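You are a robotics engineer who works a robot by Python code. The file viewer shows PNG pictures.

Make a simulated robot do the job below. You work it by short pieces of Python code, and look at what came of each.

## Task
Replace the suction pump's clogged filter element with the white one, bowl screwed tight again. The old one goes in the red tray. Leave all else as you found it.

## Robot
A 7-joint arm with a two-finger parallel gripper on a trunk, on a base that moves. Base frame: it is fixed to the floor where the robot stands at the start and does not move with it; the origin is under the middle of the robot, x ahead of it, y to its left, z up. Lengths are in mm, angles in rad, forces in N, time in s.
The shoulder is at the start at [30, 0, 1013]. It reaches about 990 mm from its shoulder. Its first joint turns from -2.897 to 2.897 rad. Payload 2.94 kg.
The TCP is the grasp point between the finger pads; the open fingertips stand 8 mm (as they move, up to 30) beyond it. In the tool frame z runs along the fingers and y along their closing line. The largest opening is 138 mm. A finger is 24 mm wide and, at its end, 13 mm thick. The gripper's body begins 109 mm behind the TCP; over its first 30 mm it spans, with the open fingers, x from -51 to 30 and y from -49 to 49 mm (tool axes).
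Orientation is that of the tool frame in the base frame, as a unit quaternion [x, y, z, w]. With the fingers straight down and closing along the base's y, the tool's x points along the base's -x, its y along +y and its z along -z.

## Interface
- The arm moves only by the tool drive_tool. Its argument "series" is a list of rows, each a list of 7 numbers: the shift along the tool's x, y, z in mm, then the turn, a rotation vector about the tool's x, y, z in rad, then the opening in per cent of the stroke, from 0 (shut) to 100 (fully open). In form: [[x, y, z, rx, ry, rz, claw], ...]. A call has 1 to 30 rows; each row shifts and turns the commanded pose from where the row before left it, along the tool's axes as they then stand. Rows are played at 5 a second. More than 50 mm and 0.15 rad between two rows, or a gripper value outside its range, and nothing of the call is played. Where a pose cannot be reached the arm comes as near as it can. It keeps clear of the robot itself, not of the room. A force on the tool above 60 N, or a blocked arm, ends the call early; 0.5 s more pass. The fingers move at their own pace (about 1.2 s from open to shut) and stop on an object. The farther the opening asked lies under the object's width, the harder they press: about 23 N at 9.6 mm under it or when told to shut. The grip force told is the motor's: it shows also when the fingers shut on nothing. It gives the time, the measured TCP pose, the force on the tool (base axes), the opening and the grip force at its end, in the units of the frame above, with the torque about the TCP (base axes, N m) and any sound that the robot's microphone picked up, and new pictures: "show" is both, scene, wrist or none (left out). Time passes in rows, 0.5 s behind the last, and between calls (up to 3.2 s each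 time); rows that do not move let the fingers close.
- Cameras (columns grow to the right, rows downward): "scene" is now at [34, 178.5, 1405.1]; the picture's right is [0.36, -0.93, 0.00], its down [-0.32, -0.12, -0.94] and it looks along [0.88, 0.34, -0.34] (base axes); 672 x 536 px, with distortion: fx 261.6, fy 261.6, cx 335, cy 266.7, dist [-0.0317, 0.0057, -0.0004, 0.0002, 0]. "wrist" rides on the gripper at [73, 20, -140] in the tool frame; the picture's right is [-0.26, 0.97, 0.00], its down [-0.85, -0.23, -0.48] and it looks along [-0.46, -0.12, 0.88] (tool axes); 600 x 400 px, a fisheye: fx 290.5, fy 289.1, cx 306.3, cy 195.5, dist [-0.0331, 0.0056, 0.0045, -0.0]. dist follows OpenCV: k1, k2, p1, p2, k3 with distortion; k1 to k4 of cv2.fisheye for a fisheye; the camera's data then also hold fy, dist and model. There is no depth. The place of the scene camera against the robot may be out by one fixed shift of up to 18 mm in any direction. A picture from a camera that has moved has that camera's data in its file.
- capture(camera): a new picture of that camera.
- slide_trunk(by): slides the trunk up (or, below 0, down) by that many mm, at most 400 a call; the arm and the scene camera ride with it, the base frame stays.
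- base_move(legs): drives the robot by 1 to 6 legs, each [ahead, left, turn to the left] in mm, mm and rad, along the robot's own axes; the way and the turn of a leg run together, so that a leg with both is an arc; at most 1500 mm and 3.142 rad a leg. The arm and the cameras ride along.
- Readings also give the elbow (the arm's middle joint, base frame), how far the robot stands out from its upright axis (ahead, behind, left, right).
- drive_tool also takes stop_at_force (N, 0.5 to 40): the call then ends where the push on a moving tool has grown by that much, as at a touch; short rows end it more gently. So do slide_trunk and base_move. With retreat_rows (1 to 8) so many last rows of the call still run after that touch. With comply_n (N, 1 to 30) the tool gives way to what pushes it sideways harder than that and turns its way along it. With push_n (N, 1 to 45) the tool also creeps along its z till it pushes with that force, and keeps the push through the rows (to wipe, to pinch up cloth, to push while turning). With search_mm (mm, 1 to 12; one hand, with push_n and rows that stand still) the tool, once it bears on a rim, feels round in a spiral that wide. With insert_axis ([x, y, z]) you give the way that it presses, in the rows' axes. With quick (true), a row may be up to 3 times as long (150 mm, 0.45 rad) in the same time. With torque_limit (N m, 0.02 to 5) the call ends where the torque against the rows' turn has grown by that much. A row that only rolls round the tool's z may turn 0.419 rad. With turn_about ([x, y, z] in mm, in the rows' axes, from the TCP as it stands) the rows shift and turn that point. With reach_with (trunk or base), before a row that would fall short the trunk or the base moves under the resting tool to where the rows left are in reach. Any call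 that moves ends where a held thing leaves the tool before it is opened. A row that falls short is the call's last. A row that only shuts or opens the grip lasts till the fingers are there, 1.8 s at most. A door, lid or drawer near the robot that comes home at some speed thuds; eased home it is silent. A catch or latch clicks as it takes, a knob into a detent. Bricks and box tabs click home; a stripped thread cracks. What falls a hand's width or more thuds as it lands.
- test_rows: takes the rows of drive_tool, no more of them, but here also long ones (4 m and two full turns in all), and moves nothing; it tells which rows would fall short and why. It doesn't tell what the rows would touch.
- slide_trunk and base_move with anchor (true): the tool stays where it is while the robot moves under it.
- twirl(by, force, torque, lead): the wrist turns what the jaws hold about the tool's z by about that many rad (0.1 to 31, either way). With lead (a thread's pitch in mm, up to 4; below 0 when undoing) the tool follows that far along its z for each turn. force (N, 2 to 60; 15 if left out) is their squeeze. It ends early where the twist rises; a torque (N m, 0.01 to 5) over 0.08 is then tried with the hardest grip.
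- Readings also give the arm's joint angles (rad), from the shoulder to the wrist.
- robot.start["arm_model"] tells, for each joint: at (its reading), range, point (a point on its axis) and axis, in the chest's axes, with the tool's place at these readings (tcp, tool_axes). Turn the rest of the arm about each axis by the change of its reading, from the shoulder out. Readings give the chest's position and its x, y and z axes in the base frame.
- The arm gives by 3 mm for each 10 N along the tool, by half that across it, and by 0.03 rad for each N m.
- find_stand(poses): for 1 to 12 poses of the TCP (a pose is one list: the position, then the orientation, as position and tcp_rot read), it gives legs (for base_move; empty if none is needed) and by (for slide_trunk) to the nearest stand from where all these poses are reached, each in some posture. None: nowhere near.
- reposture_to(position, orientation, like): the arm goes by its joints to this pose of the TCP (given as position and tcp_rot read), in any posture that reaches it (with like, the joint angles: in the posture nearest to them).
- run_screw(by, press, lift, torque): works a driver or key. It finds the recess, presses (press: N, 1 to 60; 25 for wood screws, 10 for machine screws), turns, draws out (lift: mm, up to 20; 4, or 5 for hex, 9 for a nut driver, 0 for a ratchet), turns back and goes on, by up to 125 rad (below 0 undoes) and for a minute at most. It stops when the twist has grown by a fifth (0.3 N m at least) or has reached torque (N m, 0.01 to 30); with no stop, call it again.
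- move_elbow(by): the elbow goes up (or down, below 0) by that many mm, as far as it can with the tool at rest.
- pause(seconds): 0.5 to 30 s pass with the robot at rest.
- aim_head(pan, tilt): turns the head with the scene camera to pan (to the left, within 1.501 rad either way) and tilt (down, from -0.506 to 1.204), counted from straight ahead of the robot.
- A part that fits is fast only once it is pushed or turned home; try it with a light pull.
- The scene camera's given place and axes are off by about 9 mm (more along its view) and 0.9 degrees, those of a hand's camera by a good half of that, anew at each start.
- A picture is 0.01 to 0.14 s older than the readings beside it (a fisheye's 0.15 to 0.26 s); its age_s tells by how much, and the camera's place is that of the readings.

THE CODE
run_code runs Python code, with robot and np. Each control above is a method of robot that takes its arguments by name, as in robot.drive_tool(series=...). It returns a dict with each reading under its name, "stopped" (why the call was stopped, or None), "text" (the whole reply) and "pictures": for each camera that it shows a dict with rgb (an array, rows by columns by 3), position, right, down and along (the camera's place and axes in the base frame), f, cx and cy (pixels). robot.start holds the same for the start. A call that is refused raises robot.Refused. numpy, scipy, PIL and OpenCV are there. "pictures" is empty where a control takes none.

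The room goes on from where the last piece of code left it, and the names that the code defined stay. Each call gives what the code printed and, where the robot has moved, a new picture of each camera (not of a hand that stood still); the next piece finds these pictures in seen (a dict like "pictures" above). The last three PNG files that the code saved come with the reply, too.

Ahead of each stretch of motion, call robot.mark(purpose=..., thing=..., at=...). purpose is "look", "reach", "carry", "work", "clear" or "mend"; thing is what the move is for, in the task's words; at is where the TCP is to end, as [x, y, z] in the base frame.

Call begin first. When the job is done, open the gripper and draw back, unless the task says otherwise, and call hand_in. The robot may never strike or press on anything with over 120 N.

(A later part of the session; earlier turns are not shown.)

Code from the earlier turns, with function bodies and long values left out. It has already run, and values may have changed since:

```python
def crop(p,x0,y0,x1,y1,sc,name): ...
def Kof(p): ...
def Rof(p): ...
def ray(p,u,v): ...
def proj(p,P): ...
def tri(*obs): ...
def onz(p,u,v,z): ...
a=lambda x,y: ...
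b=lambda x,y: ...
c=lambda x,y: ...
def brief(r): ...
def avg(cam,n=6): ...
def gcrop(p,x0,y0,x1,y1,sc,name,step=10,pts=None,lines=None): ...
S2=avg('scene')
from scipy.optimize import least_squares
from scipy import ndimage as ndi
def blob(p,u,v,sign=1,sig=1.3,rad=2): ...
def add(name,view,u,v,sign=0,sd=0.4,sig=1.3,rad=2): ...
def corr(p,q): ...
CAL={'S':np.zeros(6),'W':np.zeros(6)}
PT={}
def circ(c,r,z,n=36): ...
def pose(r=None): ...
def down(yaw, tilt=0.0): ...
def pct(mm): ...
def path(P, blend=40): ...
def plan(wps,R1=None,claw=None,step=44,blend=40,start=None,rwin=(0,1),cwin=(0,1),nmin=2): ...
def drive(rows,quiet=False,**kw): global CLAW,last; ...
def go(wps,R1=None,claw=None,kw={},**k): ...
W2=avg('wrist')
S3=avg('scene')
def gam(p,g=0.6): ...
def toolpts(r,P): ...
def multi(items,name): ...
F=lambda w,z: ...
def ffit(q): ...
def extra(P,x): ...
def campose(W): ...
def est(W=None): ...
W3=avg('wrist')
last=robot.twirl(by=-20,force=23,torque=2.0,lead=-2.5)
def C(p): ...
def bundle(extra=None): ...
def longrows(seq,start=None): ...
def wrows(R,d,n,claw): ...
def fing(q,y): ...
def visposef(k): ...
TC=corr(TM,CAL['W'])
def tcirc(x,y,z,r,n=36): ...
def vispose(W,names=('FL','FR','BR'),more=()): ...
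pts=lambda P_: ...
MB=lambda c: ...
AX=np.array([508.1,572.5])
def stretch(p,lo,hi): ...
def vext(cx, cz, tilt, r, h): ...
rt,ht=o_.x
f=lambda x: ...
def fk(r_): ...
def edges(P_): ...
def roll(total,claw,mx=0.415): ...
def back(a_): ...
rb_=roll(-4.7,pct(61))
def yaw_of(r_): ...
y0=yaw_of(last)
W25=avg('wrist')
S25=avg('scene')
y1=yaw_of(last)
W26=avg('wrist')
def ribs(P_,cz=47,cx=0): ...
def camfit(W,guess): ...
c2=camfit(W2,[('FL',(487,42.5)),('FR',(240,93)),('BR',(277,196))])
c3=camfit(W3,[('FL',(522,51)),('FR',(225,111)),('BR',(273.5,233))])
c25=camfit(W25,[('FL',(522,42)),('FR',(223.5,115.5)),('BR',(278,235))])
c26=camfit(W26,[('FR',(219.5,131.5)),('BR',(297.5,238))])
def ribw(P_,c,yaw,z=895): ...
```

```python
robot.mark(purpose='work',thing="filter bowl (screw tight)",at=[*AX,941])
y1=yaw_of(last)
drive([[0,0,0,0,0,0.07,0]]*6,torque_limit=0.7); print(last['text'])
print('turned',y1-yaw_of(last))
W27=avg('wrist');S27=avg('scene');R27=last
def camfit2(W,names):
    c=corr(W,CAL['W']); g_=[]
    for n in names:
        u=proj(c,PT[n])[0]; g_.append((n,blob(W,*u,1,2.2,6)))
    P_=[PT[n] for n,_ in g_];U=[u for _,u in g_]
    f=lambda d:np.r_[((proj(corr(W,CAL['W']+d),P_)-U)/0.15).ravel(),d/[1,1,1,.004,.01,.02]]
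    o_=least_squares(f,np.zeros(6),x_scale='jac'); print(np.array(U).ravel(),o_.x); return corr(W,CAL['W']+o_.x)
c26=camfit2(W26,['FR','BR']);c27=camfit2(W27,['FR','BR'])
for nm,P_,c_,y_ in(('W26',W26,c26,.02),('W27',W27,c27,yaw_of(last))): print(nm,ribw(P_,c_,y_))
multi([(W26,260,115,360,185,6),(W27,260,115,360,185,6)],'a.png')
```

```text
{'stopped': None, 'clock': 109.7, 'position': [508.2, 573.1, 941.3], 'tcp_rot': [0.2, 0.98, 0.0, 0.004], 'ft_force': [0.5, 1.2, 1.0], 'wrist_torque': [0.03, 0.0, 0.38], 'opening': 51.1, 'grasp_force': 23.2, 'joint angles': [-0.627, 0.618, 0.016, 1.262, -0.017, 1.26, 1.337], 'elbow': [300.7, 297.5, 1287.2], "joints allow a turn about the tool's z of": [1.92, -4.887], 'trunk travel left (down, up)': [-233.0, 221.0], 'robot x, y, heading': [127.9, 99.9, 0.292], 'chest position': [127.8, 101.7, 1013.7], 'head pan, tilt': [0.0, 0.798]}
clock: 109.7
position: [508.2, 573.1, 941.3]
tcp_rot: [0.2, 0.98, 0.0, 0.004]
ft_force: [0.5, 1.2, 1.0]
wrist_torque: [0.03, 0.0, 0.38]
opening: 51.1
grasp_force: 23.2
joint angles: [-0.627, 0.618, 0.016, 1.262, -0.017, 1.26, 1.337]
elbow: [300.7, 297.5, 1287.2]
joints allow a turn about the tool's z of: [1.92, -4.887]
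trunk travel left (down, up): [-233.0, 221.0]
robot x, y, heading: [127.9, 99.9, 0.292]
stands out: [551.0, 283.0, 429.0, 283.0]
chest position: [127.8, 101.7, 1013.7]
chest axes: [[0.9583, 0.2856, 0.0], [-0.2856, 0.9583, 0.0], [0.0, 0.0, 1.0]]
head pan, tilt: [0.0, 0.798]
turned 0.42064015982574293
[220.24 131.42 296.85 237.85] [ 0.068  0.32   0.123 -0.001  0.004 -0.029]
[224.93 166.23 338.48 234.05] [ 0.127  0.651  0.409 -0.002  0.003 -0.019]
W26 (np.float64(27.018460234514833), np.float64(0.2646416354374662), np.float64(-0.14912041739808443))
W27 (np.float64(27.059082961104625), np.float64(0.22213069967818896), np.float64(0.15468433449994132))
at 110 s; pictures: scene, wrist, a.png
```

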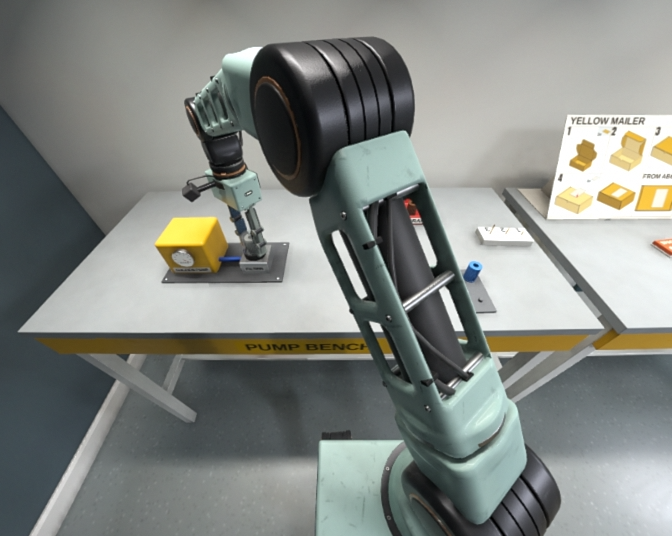

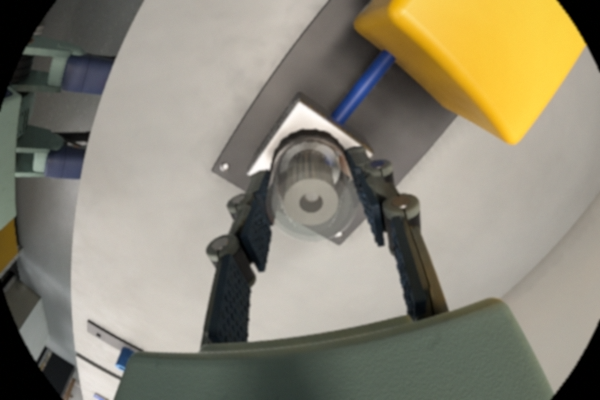

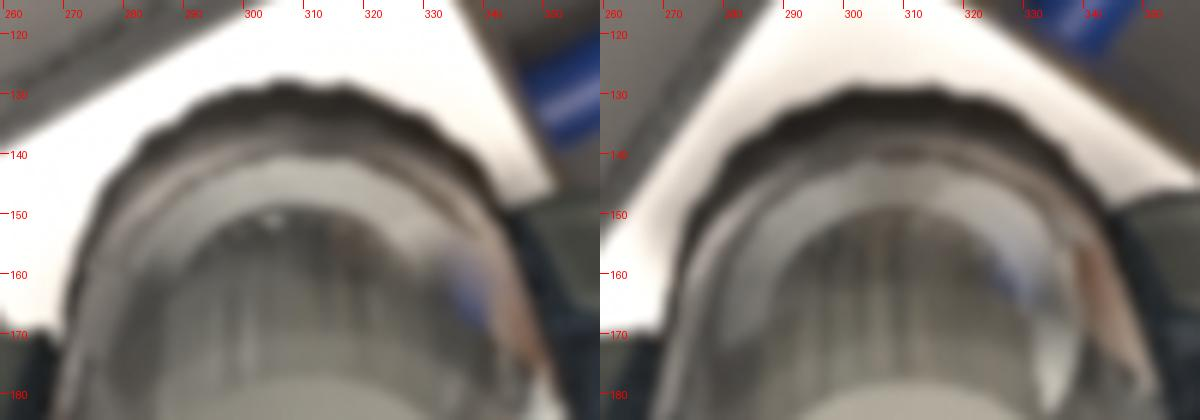

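```python
st=est(W27)
robot.mark(purpose='clear',thing="filter bowl",at=[450,505,1090])
drive([[0,0,0,0,0,0,pct(70)]],quiet=True)
go([[*st[0][:2],1040],[450,505,1090]],st[1],100,step=36,blend=40,start=st,cwin=(0.3,1))
W28=avg('wrist');S28=avg('scene')
multi([(S2,230,215,280,275,11),(S28,230,215,280,275,11)],'a.png')
gcrop(S28,370,180,540,325,6,'b.png')
u=proj(C(W28),[[*AX,920]])[0].astype(int); gcrop(W28,u[0]-60,u[1]-60,u[0]+60,u[1]+60,7,'c.png')
```

```text
{'stopped': None, 'clock': 112.6, 'position': [447.8, 506.3, 1087.7], 'tcp_rot': [0.205, 0.979, -0.001, 0.005], 'ft_force': [0.3, 0.0, -0.6], 'wrist_torque': [-0.01, 0.01, -0.03], 'opening': 137.9, 'grasp_force': 0.0, 'joint angles': [-0.639, 0.298, 0.016, 1.33, -0.012, 1.508, 1.356], 'elbow': [239.5, 221.4, 1345.3], "joints allow a turn about the tool's z of": [1.745, -4.538], 'trunk travel left (down, up)': [-233.0, 221.0], 'robot x, y, heading': [127.9, 99.9, 0.292], 'chest position': [127.9, 101.9, 1013.7], 'head pan, tilt': [0.0, 0.798]}
at 113 s; pictures: scene, wrist, a.png, b.png, c.png
```

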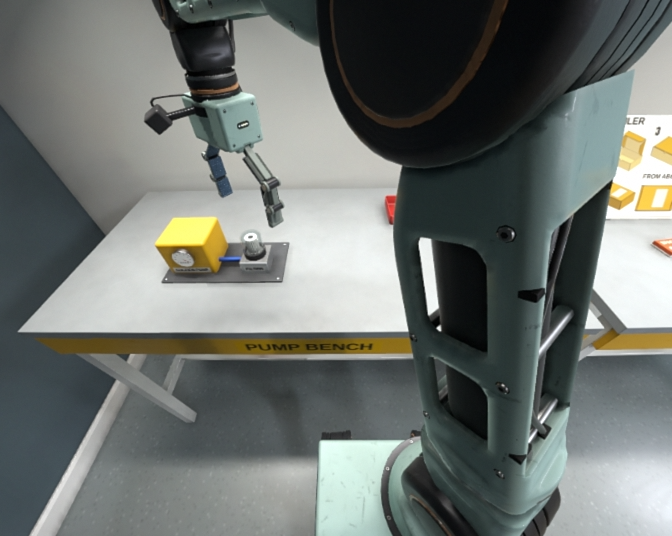

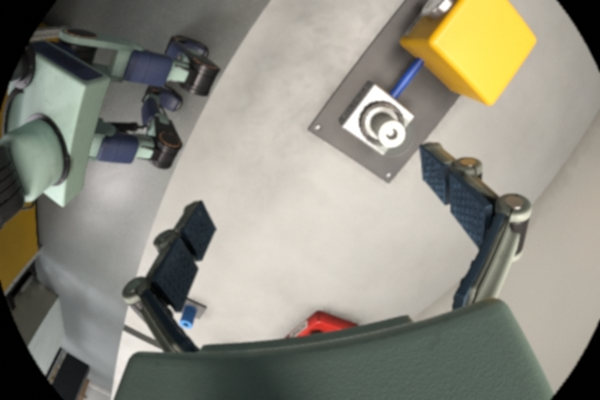

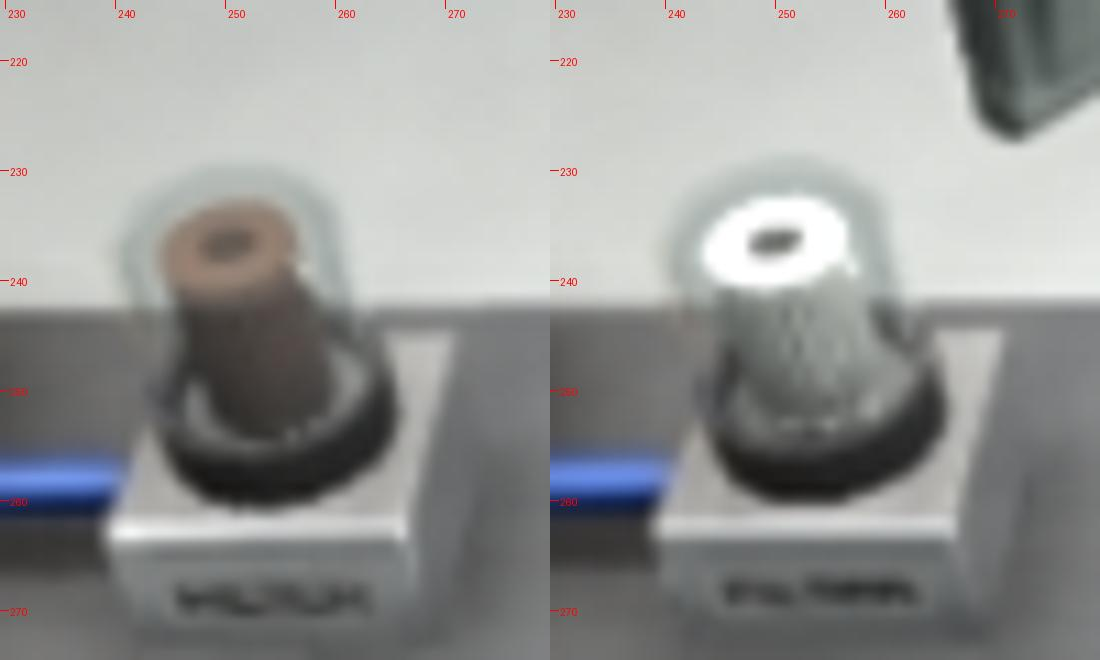

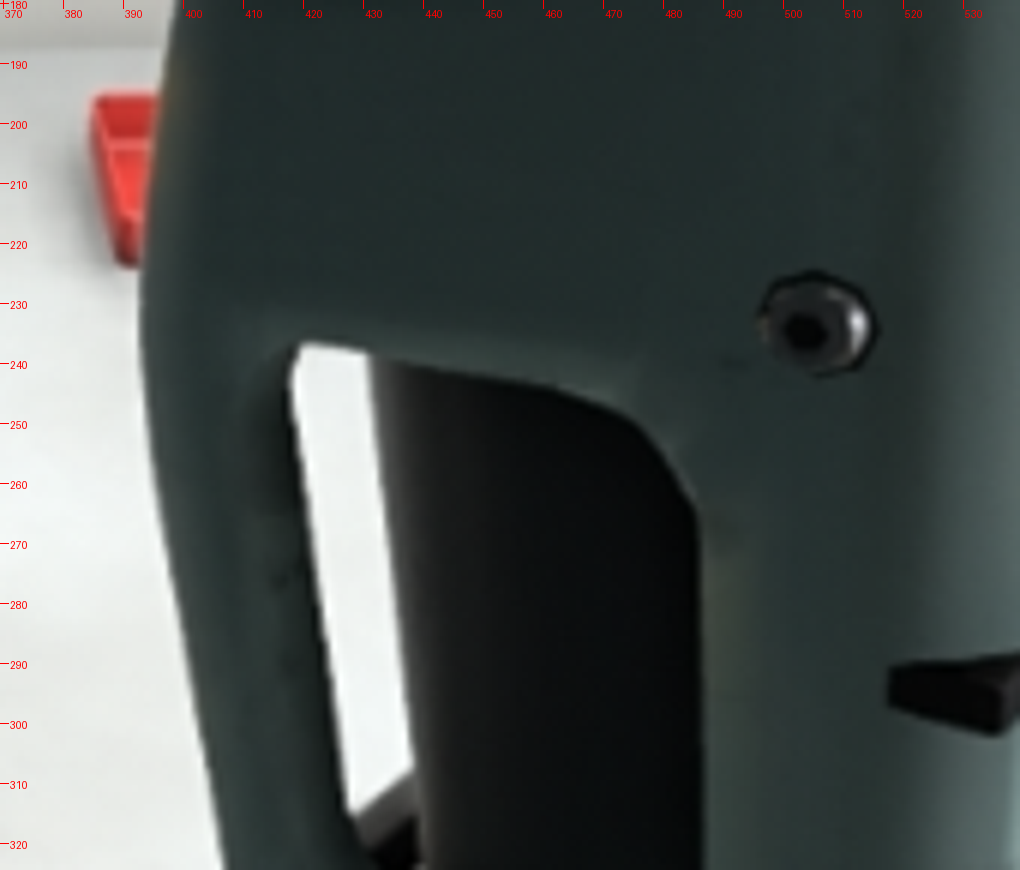

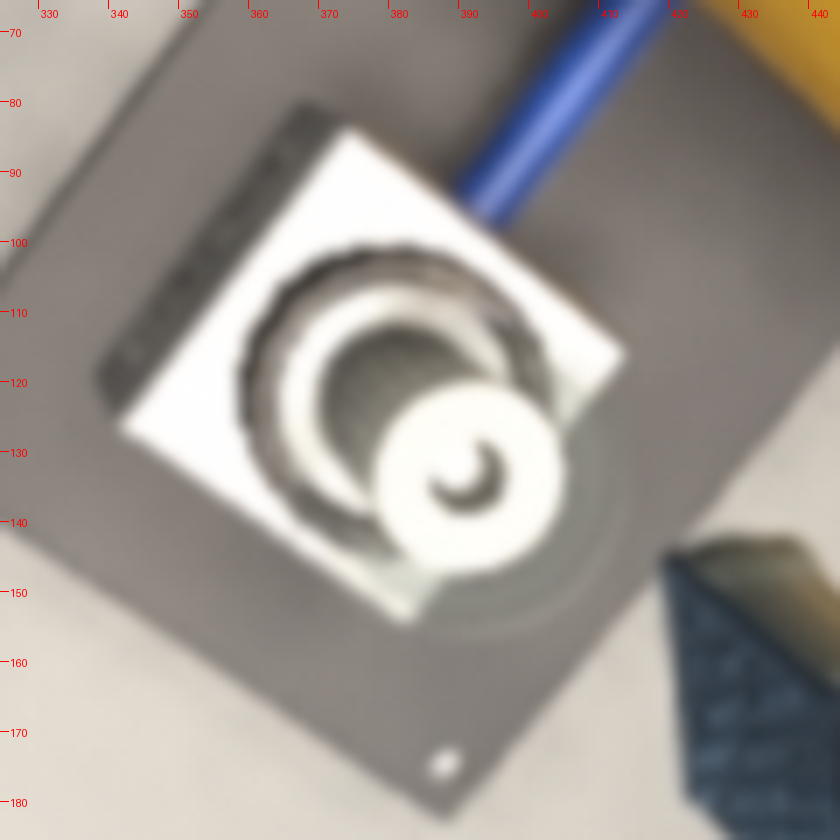

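Request:
hand_in()

```text
Handed in.
```

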